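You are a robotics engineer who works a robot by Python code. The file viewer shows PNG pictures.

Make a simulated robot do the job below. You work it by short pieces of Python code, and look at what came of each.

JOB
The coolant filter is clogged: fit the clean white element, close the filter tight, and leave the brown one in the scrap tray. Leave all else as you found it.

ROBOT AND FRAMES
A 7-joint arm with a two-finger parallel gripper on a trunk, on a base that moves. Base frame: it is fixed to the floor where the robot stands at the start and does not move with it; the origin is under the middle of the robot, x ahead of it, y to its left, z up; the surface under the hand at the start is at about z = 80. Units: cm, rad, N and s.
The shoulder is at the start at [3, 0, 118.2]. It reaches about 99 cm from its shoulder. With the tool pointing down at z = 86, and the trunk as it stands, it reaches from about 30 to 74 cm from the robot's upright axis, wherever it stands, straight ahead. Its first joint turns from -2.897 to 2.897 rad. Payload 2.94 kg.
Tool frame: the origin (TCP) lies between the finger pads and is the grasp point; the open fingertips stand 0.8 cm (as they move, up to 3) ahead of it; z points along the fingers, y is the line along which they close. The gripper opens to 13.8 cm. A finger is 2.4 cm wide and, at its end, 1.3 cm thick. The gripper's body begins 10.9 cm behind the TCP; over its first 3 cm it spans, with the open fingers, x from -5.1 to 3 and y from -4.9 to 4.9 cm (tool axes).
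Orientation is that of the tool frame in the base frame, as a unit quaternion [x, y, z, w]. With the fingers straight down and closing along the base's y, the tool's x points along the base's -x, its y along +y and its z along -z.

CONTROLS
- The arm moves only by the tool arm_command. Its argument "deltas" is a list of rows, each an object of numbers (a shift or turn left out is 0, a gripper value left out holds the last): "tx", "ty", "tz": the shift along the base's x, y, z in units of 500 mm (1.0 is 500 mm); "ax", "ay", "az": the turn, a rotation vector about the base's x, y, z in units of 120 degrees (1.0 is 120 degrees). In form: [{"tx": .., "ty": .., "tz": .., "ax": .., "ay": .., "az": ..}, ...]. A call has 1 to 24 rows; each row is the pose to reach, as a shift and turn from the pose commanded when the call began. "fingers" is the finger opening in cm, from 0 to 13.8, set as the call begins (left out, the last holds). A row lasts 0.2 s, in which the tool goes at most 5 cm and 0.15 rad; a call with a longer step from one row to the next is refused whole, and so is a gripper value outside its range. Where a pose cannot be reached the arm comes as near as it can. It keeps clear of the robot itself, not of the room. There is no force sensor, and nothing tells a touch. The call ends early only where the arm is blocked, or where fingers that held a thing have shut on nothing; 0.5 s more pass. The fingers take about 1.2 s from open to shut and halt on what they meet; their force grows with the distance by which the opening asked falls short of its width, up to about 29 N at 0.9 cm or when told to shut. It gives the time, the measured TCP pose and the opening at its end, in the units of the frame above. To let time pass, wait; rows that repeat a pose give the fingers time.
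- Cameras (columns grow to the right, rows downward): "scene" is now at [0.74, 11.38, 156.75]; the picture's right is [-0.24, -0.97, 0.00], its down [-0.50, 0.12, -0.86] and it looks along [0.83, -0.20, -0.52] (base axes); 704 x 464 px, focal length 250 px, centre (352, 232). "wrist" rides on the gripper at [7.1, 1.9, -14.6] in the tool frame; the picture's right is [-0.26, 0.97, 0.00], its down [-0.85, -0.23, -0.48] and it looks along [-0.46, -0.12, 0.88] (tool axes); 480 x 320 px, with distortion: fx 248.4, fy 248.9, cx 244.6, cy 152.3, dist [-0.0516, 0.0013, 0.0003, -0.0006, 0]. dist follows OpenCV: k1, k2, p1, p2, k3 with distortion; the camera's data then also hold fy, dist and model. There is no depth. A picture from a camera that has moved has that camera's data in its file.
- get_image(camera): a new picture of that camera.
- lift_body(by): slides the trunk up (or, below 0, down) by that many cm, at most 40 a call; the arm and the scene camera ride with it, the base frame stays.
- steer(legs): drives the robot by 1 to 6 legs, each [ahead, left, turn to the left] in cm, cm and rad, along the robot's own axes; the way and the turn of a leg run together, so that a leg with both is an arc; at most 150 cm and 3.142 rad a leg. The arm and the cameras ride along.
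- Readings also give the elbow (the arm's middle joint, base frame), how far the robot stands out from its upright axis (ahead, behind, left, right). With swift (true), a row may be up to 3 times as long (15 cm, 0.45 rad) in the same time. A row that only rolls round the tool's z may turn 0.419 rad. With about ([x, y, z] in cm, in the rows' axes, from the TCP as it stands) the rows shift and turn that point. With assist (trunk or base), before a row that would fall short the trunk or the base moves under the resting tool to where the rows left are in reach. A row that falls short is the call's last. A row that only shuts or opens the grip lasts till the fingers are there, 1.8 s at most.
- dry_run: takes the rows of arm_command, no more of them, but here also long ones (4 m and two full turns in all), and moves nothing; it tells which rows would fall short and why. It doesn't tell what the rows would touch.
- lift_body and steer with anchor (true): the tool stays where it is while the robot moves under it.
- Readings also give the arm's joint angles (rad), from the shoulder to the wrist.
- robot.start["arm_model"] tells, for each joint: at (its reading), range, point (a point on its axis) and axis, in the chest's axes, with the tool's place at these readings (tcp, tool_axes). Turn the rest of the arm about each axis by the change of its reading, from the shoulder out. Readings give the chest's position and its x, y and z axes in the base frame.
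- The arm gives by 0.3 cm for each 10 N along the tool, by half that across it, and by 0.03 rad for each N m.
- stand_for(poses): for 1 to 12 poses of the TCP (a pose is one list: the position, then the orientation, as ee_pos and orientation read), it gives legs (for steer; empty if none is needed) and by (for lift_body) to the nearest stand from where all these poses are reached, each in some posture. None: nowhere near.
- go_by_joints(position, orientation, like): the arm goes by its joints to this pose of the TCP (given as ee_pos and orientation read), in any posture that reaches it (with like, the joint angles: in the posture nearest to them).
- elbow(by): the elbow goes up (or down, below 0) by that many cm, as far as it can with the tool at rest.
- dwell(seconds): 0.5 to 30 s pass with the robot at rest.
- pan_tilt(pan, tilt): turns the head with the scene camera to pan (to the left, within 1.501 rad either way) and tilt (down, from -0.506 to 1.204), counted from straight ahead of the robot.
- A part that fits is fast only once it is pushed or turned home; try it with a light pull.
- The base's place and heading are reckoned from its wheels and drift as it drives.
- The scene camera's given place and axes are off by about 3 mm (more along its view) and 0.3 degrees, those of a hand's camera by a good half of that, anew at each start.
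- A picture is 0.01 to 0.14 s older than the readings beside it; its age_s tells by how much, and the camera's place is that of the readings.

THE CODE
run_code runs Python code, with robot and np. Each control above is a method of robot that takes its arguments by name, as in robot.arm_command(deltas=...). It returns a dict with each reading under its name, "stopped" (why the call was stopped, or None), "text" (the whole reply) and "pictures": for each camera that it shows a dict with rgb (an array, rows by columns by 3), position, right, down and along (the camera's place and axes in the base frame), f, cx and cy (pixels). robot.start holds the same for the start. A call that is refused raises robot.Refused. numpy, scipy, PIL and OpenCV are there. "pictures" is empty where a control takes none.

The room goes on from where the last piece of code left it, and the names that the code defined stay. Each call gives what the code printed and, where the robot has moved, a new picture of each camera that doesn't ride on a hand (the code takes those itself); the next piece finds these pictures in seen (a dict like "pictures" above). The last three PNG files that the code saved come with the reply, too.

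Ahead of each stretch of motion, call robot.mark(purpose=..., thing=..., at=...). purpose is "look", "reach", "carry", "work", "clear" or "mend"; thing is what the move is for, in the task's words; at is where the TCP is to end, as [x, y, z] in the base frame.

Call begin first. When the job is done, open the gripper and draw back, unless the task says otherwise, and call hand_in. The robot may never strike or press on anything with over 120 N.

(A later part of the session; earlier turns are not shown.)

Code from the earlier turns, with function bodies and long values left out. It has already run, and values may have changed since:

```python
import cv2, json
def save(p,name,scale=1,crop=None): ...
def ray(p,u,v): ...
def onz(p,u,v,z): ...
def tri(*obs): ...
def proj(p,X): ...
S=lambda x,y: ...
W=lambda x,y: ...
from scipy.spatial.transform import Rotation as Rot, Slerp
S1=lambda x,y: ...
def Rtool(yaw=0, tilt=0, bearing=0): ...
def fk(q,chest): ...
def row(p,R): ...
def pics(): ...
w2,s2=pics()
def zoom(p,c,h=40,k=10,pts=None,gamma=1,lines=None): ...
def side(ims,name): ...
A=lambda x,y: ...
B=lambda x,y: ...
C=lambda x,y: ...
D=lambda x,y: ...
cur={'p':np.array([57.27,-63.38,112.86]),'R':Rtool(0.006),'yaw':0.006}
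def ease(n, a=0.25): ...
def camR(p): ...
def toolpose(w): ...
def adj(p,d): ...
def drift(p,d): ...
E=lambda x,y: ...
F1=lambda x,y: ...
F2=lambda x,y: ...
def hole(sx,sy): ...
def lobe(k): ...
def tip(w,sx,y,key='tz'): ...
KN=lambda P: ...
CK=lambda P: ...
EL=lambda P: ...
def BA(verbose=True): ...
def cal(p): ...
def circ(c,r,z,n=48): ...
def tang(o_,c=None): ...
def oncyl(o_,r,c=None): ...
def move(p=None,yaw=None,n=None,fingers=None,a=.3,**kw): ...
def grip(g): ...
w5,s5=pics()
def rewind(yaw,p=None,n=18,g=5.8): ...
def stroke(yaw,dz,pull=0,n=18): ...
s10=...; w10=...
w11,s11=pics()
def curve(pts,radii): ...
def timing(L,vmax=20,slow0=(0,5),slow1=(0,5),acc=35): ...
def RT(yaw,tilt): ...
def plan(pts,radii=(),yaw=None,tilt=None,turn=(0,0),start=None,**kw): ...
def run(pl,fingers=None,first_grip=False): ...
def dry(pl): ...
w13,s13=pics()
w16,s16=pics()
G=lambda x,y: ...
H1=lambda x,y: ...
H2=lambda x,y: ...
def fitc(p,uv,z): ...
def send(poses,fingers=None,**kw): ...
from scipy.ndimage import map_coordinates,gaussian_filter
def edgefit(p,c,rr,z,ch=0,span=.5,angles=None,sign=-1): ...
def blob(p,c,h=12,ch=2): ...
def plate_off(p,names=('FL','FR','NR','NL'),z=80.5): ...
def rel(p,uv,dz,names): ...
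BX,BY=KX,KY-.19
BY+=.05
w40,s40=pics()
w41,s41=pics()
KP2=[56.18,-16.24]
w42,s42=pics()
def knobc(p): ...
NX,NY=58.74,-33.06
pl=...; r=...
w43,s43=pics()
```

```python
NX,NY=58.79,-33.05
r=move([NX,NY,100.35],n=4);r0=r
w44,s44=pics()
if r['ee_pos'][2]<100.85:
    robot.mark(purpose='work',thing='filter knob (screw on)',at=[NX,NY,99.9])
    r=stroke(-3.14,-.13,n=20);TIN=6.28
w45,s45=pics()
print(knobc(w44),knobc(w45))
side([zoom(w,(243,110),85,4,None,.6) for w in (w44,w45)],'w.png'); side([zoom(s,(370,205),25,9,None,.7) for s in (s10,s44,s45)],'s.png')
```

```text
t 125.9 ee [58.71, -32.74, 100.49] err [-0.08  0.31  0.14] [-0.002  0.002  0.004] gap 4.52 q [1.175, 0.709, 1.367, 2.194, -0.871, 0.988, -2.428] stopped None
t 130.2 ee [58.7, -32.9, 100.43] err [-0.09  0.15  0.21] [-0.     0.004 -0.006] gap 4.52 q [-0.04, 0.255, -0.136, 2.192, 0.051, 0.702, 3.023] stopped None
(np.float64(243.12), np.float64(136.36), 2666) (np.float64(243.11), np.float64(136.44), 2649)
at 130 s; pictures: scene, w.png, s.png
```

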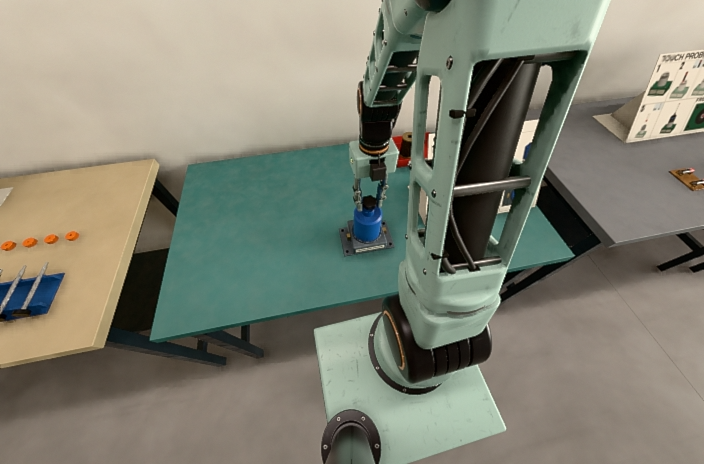

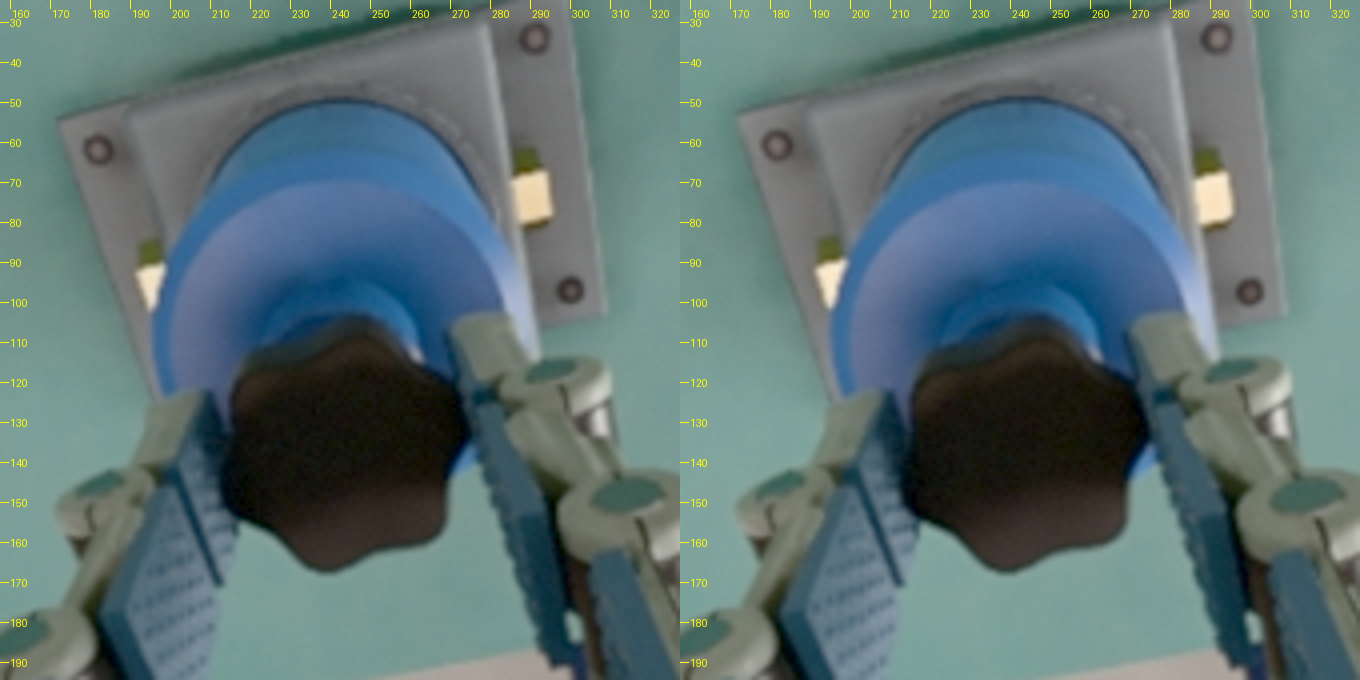

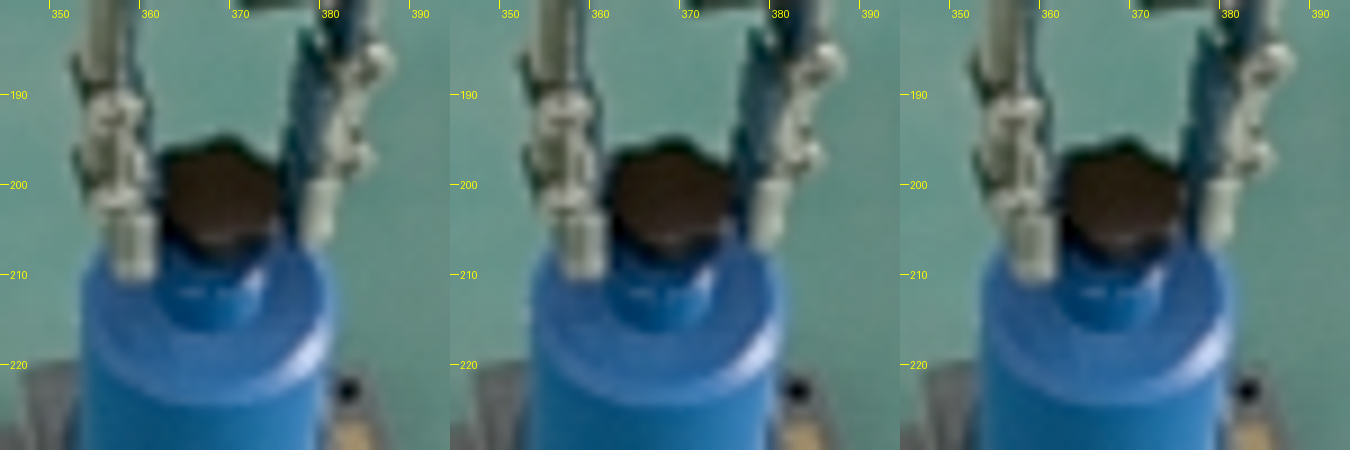

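```python
def phase(p):
    q=cal(p);tp,TR=toolpose(p);z=tp[2]-.65;c=onz(q,243.1,139,z)[:2]
    a=gaussian_filter(np.asarray(p['rgb'],float)[...,2],.6);yaw0=np.arctan2(TR[1,0],TR[0,0])
    T=np.radians(np.arange(120,240,2));rs=[]
    for t in T:
        s=np.linspace(1.6,2.6,81);U=proj(q,np.c_[c[0]+s*np.cos(t+yaw0),c[1]+s*np.sin(t+yaw0),np.full(81,z)])
        rs.append(s[np.argmax(np.gradient(map_coordinates(a,[U[:,1],U[:,0]],order=3)))])
    k=np.linalg.lstsq(np.c_[np.ones(len(T)),np.cos(T),np.sin(T),np.cos(6*T),np.sin(6*T)],rs,rcond=None)[0]
    ph=np.degrees(np.arctan2(k[4],k[3]))/6
    return dict(in_hand=round(ph,1),world=round((ph+np.degrees(yaw0)+30)%60-30,1))
print('start',phase(w5),'off',phase(w11),'now',phase(w44),phase(w45))
zg=100.33
for i in range(2):
    rewind(3.2,[NX,NY,zg]);r0=grip(0);wa,sa=pics()
    r=stroke(-3.083,-.2);TIN+=6.283;zg-=.125
    wb,sb=pics();print('dz',r['ee_pos'][2]-r0['ee_pos'][2],phase(wa),phase(wb),knobc(wa),knobc(wb))
    if r['stopped'] or abs(phase(wa)['in_hand']-phase(wb)['in_hand'])>3: break
side([zoom(w,(243,110),85,4,None,.6) for w in (wa,wb)],'w.png'); side([zoom(s,(370,205),25,9,None,.7) for s in (s5,s45,sb)],'s.png')
```

```text
start {'in_hand': np.float64(-3.3), 'world': np.float64(-3.2)} off {'in_hand': np.float64(-26.4), 'world': np.float64(-26.3)} now {'in_hand': np.float64(-26.1), 'world': np.float64(-26.1)} {'in_hand': np.float64(-26.2), 'world': np.float64(-26.4)}
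t 134.6 ee [58.82, -32.99, 100.41] err [0.03 0.06 0.08] [-0.004 -0.002 -0.   ] gap 5.86 q [1.018, 0.466, 1.096, 2.196, -0.592, 0.81, -2.73] stopped None
t 135.6 ee [58.78, -32.8, 100.42] err [-0.01  0.25  0.09] [-0.002  0.004 -0.   ] gap 4.52 q [1.018, 0.469, 1.096, 2.192, -0.588, 0.815, -2.733] stopped None
t 139.6 ee [58.65, -32.78, 100.33] err [-0.14  0.27  0.2 ] [ 0.002 -0.002 -0.003] gap 4.52 q [-0.061, 0.257, -0.159, 2.197, 0.065, 0.691, 2.951] stopped None
dz -0.09000000000000341 {'in_hand': np.float64(-29.5), 'world': np.float64(-26.2)} {'in_hand': np.float64(-29.5), 'world': np.float64(-26.4)} (np.float64(243.35), np.float64(136.36), 2611) (np.float64(243.27), np.float64(136.36), 2620)
t 144.1 ee [58.66, -32.99, 100.26] err [-0.13  0.06  0.06] [ 0.    -0.002 -0.   ] gap 5.76 q [1.019, 0.478, 1.096, 2.196, -0.6, 0.808, -2.726] stopped None
t 145.2 ee [58.8, -32.81, 100.31] err [0.01 0.24 0.11] [ 0.002 -0.002 -0.   ] gap 4.54 q [1.023, 0.478, 1.098, 2.196, -0.599, 0.808, -2.728] stopped None
t 149.3 ee [58.74, -32.95, 100.14] err [-0.05  0.1   0.14] [ 0.002 -0.004 -0.009] gap 4.54 q [-0.105, 0.262, -0.209, 2.197, 0.089, 0.688, 2.932] stopped None
dz -0.1700000000000017 {'in_hand': np.float64(-29.8), 'world': np.float64(-26.4)} {'in_hand': np.float64(-29.9), 'world': np.float64(-27.1)} (np.float64(243.21), np.float64(137.1), 2626) (np.float64(243.25), np.float64(137.07), 2634)
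at 149 s; pictures: scene, w.png, s.png
```

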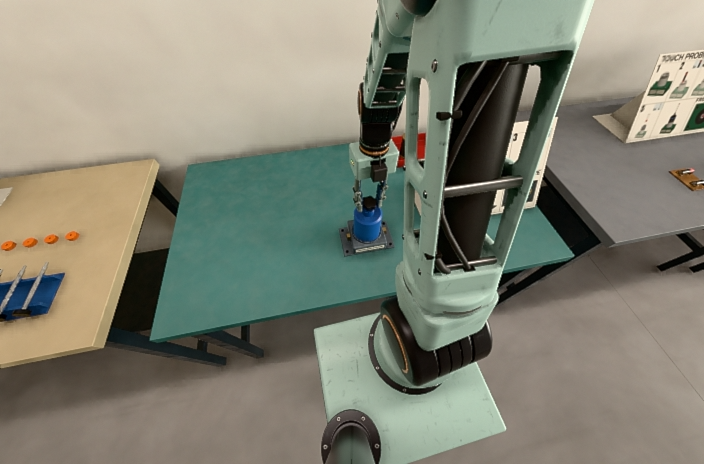

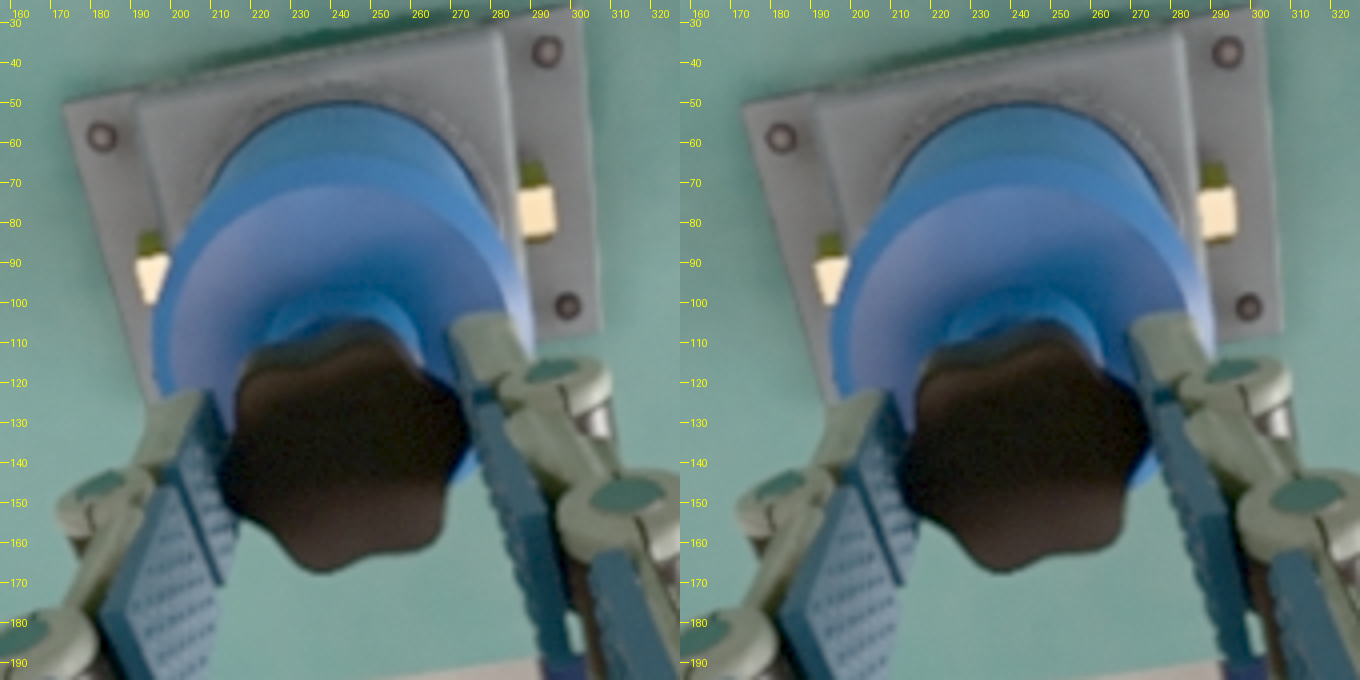

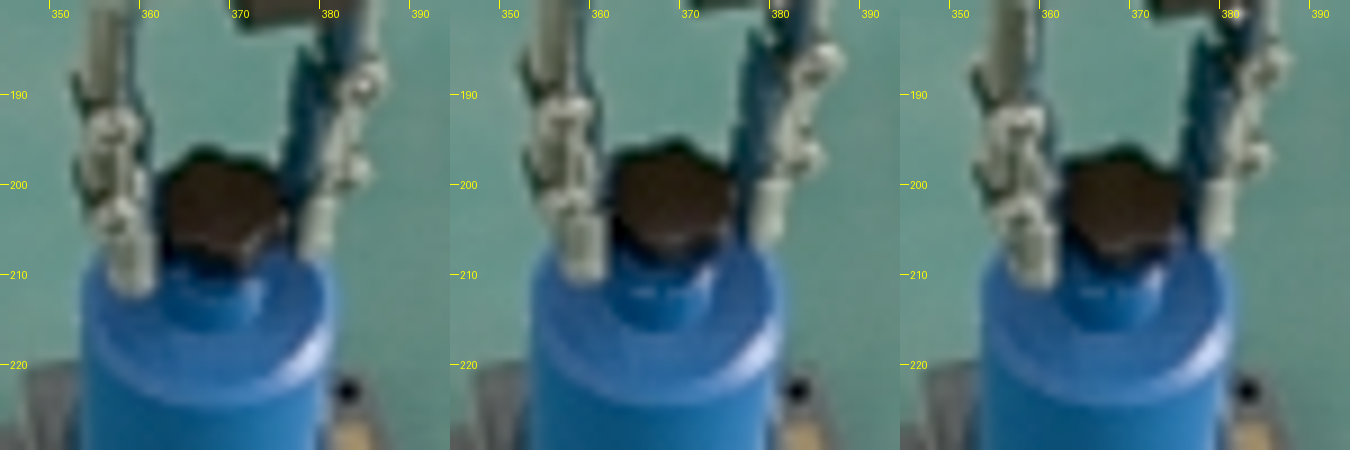

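```python
NY=-33.0
rewind(3.2,[NX,NY,zg]);r0=grip(0);wa,sa=pics()
r=stroke(-3.083,-.17,n=20);TIN+=6.283;zg-=.125
wb,sb=pics();print('dz',r['ee_pos'][2]-r0['ee_pos'][2],phase(wa),phase(wb),knobc(wa),knobc(wb))
side([zoom(w,(243,110),85,4,None,.6) for w in (wa,wb)],'w.png'); side([zoom(s,(370,205),25,9,None,.7) for s in (s5,sa,sb)],'s.png')
```

```text
t 153.6 ee [58.71, -32.95, 100.15] err [-0.08  0.05  0.07] [0.002 0.    0.002] gap 5.85 q [1.021, 0.48, 1.1, 2.194, -0.602, 0.812, -2.726] stopped None
t 154.7 ee [58.72, -32.95, 100.15] err [-0.07  0.05  0.07] [-0.     0.002  0.002] gap 4.52 q [1.019, 0.48, 1.098, 2.194, -0.602, 0.813, -2.723] stopped None
t 159.0 ee [58.8, -32.89, 100.01] err [0.01 0.11 0.1 ] [ 0.     0.    -0.001] gap 4.52 q [-0.106, 0.265, -0.209, 2.197, 0.086, 0.688, 2.927] stopped None
dz -0.14000000000000057 {'in_hand': np.float64(29.4), 'world': np.float64(-27.2)} {'in_hand': np.float64(29.4), 'world': np.float64(-27.2)} (np.float64(243.42), np.float64(136.92), 2626) (np.float64(243.26), np.float64(136.8), 2641)
at 159 s; pictures: scene, w.png, s.png
```

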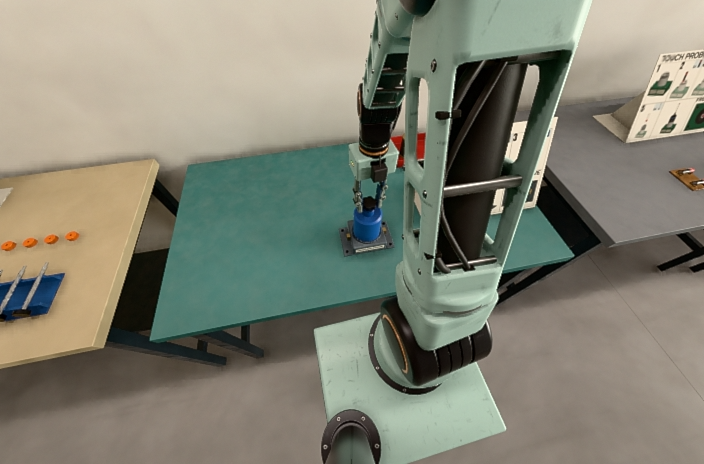

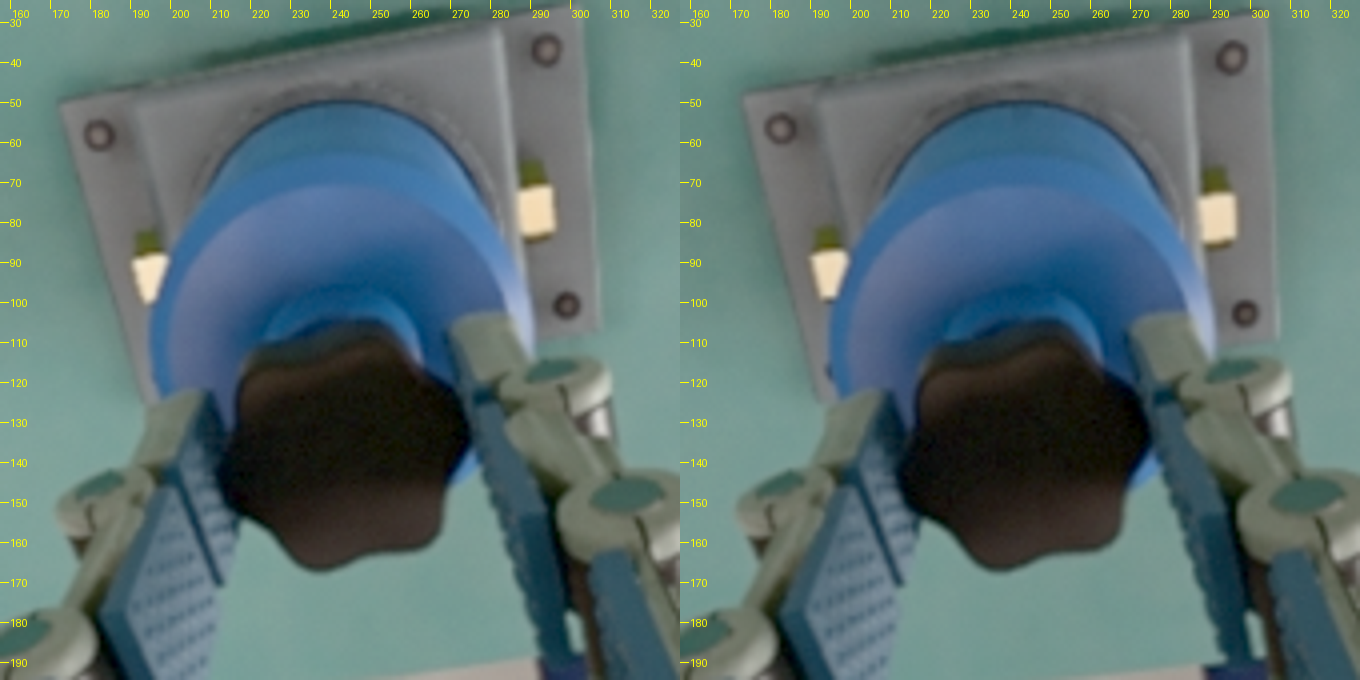

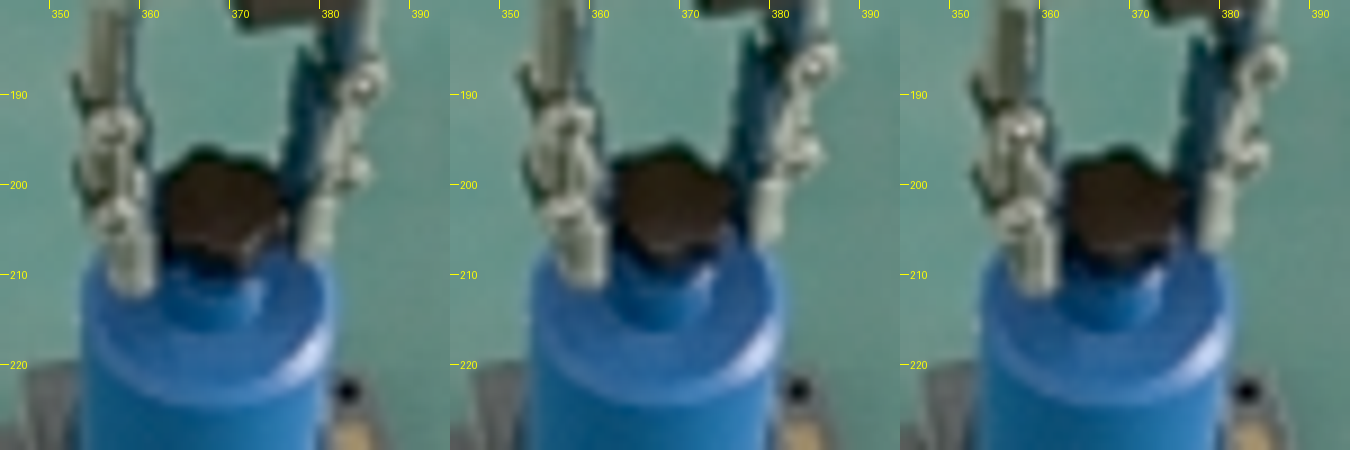

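```python
wc,sc=pics();print('rest',plate_off(wc,('FL','FR')),plate_off(wb,('FL','FR')))
rewind(3.2,[NX,NY,zg]);r0=grip(0);wa,sa=pics();ph0=phase(wa);print(ph0)
robot.mark(purpose='work',thing='filter knob (tighten)',at=[NX,NY,99.9])
def lag(r): return (Rot.from_quat(r['orientation'])*Rtool(cur['yaw']).inv()).as_rotvec()[2]
for i in range(6):
    r=move(cur['p']+[0,0,-.025],cur['yaw']-1.047,n=5,a=.25);TIN+=1.047
    wb,sb=pics();ph=phase(wb);slip=(ph['in_hand']-ph0['in_hand']+30)%60-30
    print(round(TIN/6.283,2),'lag',round(lag(r),3),'slip',round(slip,1),ph)
    if r['stopped'] or lag(r)>.012 or abs(slip)>2.5: break
side([zoom(w,(243,110),85,4,None,.6) for w in (wa,wb)],'w.png'); side([zoom(s,(370,205),25,9,None,.7) for s in (s5,sa,sb)],'s.png')
```

```text
rest {'FL': array([30.13,  0.18, -0.12]), 'FR': array([34.34, -0.24, -0.24])} {'FL': array([29.99,  0.18, -0.12]), 'FR': array([34.69, -0.24, -0.24])}
t 163.4 ee [58.76, -32.91, 100.0] err [-0.03  0.09  0.05] [-0.     0.002  0.004] gap 5.86 q [1.007, 0.476, 1.08, 2.197, -0.599, 0.803, -2.73] stopped None
t 164.4 ee [58.67, -32.83, 99.99] err [-0.12  0.17  0.03] [-0.     0.002  0.002] gap 4.51 q [1.007, 0.476, 1.08, 2.197, -0.597, 0.801, -2.73] stopped None
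{'in_hand': np.float64(29.2), 'world': np.float64(-27.4)}
t 165.8 ee [58.71, -32.82, 99.94] err [-0.08  0.18  0.01] [-0.001 -0.002  0.024] gap 4.51 q [0.812, 0.363, 0.829, 2.201, -0.407, 0.73, -1.878] stopped None
4.17 lag 0.024 slip 24.3 {'in_hand': np.float64(-6.5), 'world': np.float64(-1.8)}
at 166 s; pictures: scene, w.png, s.png
```

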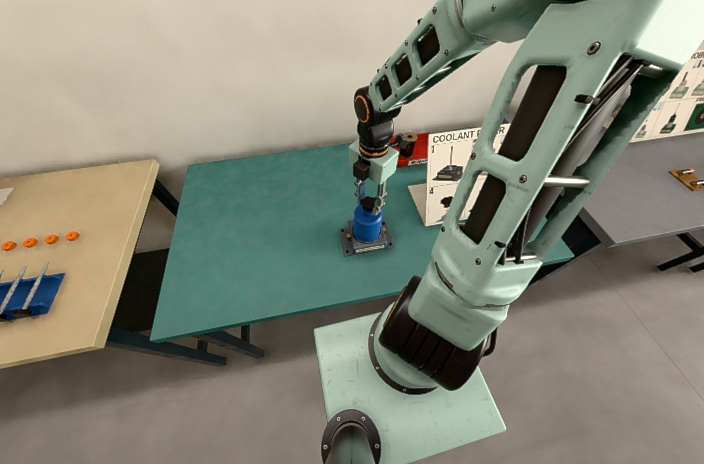

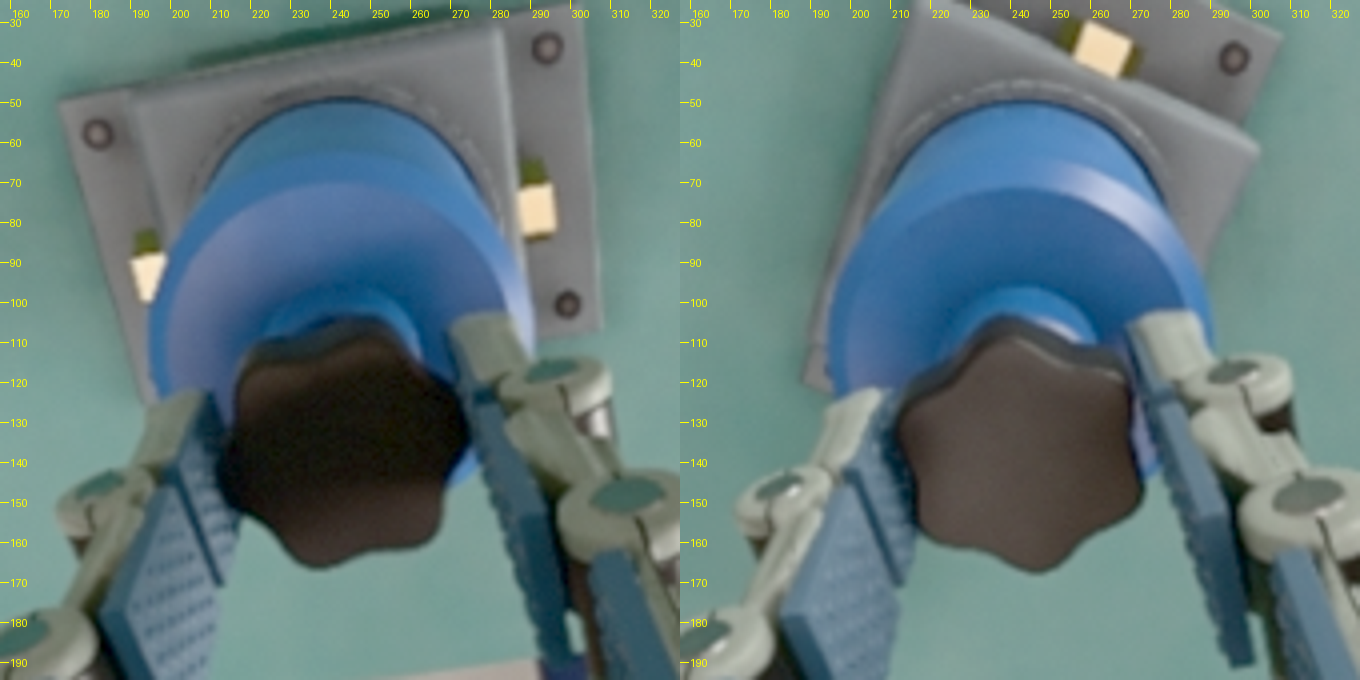

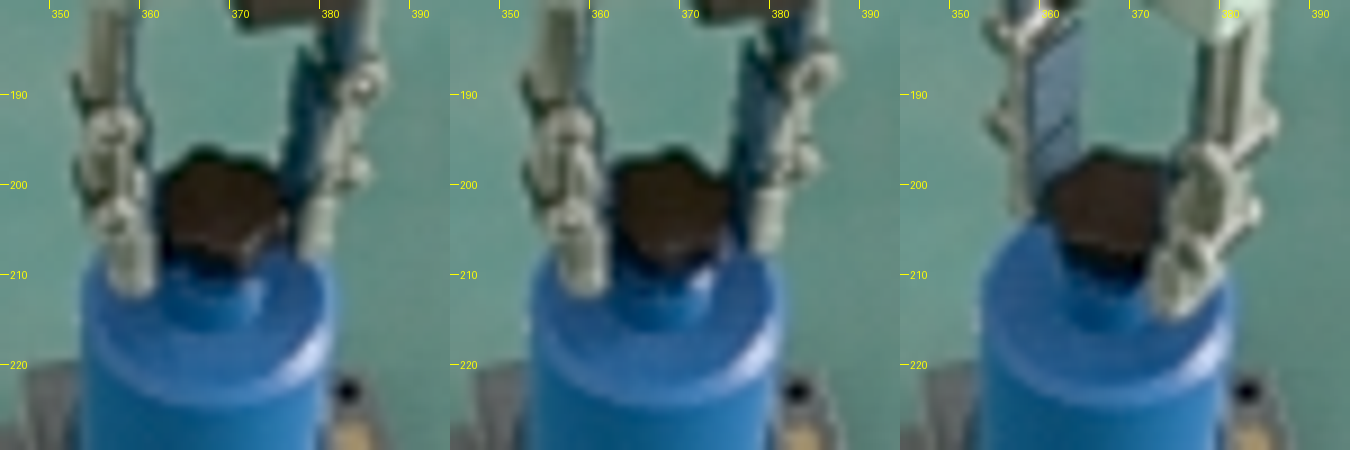

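```python
z0=r['ee_pos'][2]
r=move(cur['p']+[0,0,.4],n=2);print('pull rise',r['ee_pos'][2]-z0)
if r['ee_pos'][2]-z0<.2:
    robot.mark(purpose='clear',thing='coolant filter',at=[50,-35,116])
    r=grip(9)
    pl=plan([[NX,NY,109],[50,-35,116]],[4],slow0=(0,7),vmax=18);dry(pl)
    r=run(pl)
w50,s50=pics()
def dark(s):
    a=np.asarray(s['rgb'],float)[192:214,357:380];a=cv2.resize(a,None,fx=5,fy=5,interpolation=cv2.INTER_CUBIC);m=(a[...,0]>.75*a[...,1:].max(2))&(a.max(2)<110);y_,x_=np.nonzero(m);return round(357+x_.mean()/5,2),round(192+y_.mean()/5,2),len(x_)
print(dark(s2),dark(s50))
side([zoom(s,(368,220),30,11,None,.7) for s in (s2,s50)],'a.png');zoom(s50,(430,170),70,6,None,.8).save('s.png');save(w50,'w.png',2)
```

```text
t 166.3 ee [58.71, -32.82, 99.95] err [-0.08  0.18 -0.38] [-0.004  0.     0.017] gap 4.51 q [0.812, 0.361, 0.829, 2.201, -0.401, 0.731, -1.873] stopped None
pull rise 0.010000000000005116
t 167.3 ee [58.67, -32.98, 100.32] err [-0.12  0.02 -0.01] [-0.002 -0.004  0.001] gap 8.99 q [0.815, 0.353, 0.833, 2.197, -0.391, 0.738, -1.869] stopped None
7 every row is in reach
t 171.3 ee [49.92, -34.91, 116.06] err [-0.08  0.09  0.06] [-0.003 -0.005  0.001] gap 8.99 q [-0.539, -0.286, -0.595, 2.211, -0.175, 1.171, -2.117] stopped None
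(np.float64(369.11), np.float64(202.9), 3160) (np.float64(369.08), np.float64(203.03), 3133)
at 171 s; pictures: scene, a.png, s.png, w.png
```

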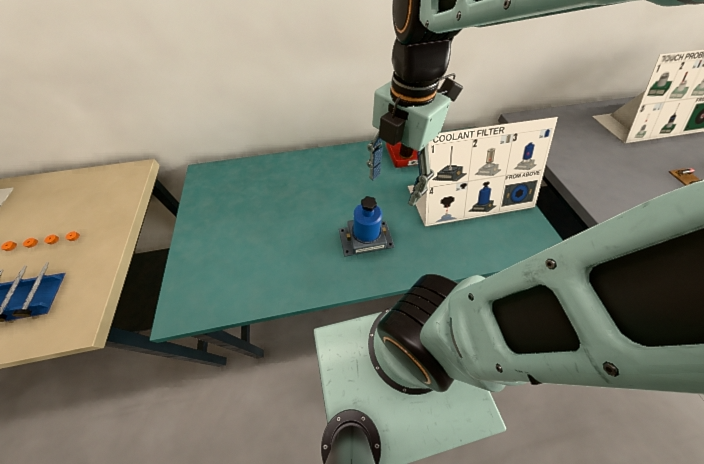

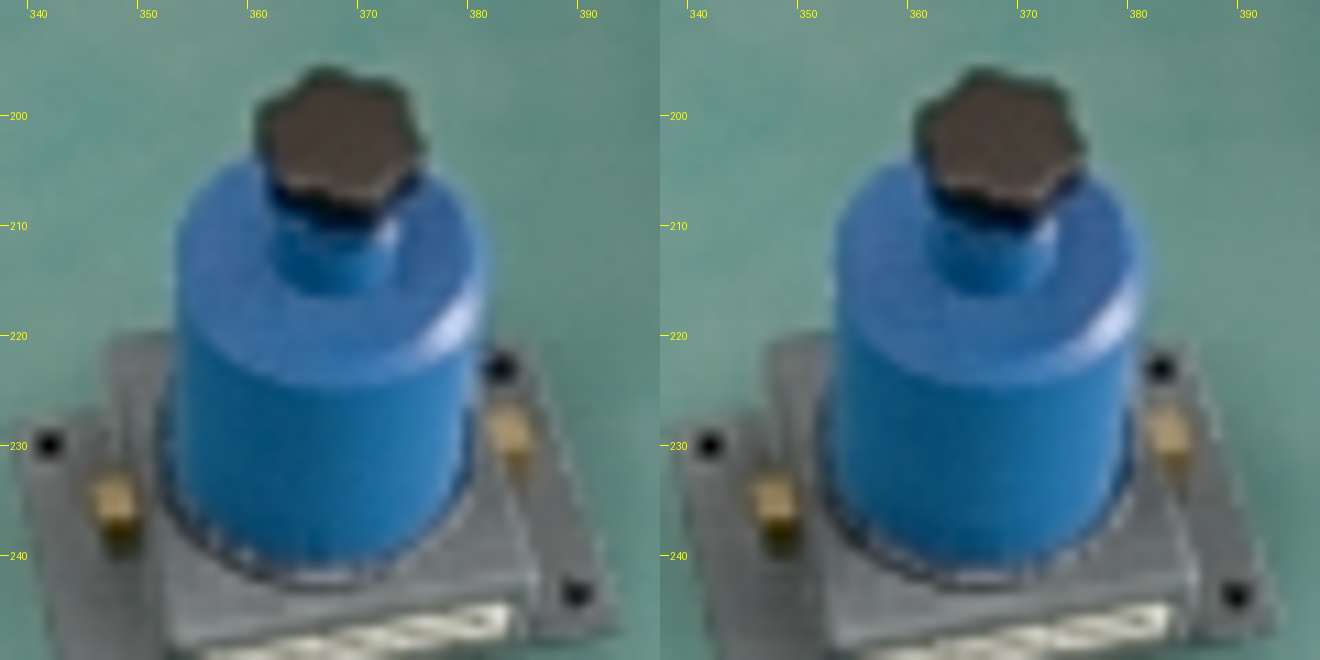

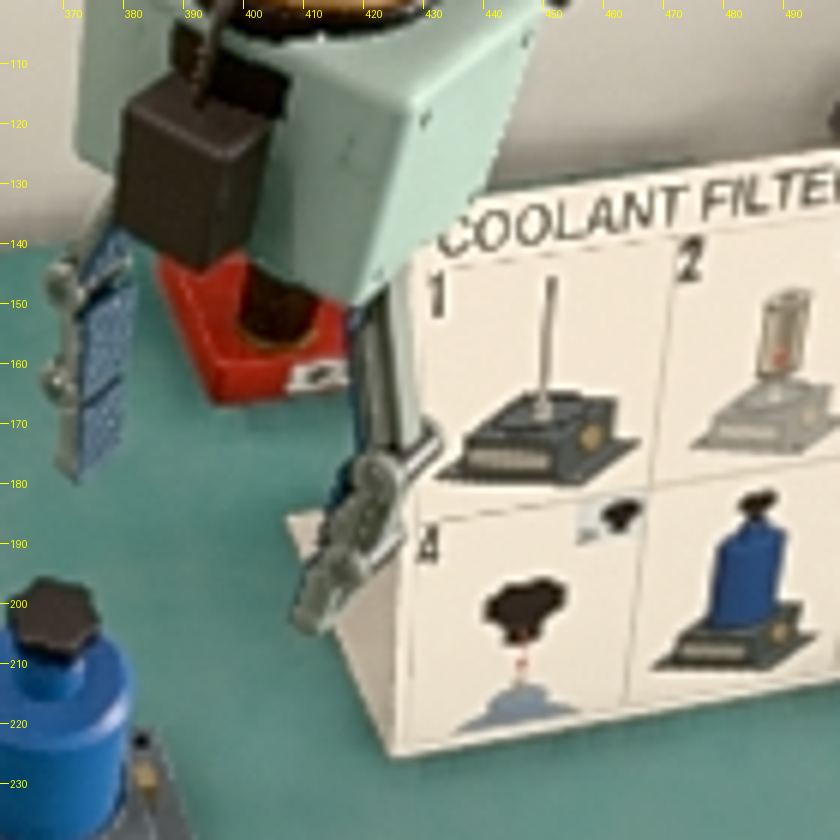

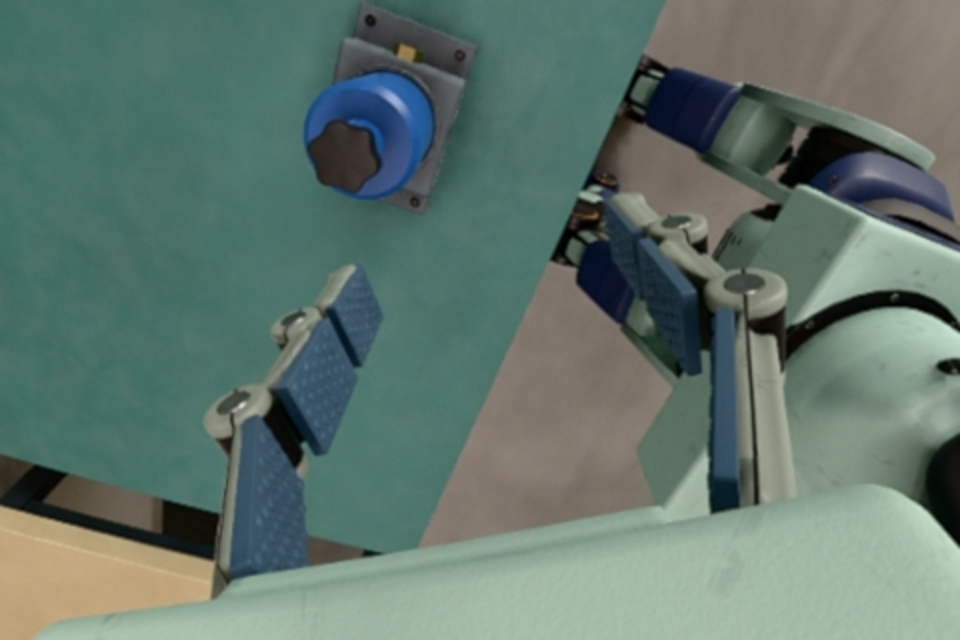

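Request:
hand_in()

```text
Handed in.
```

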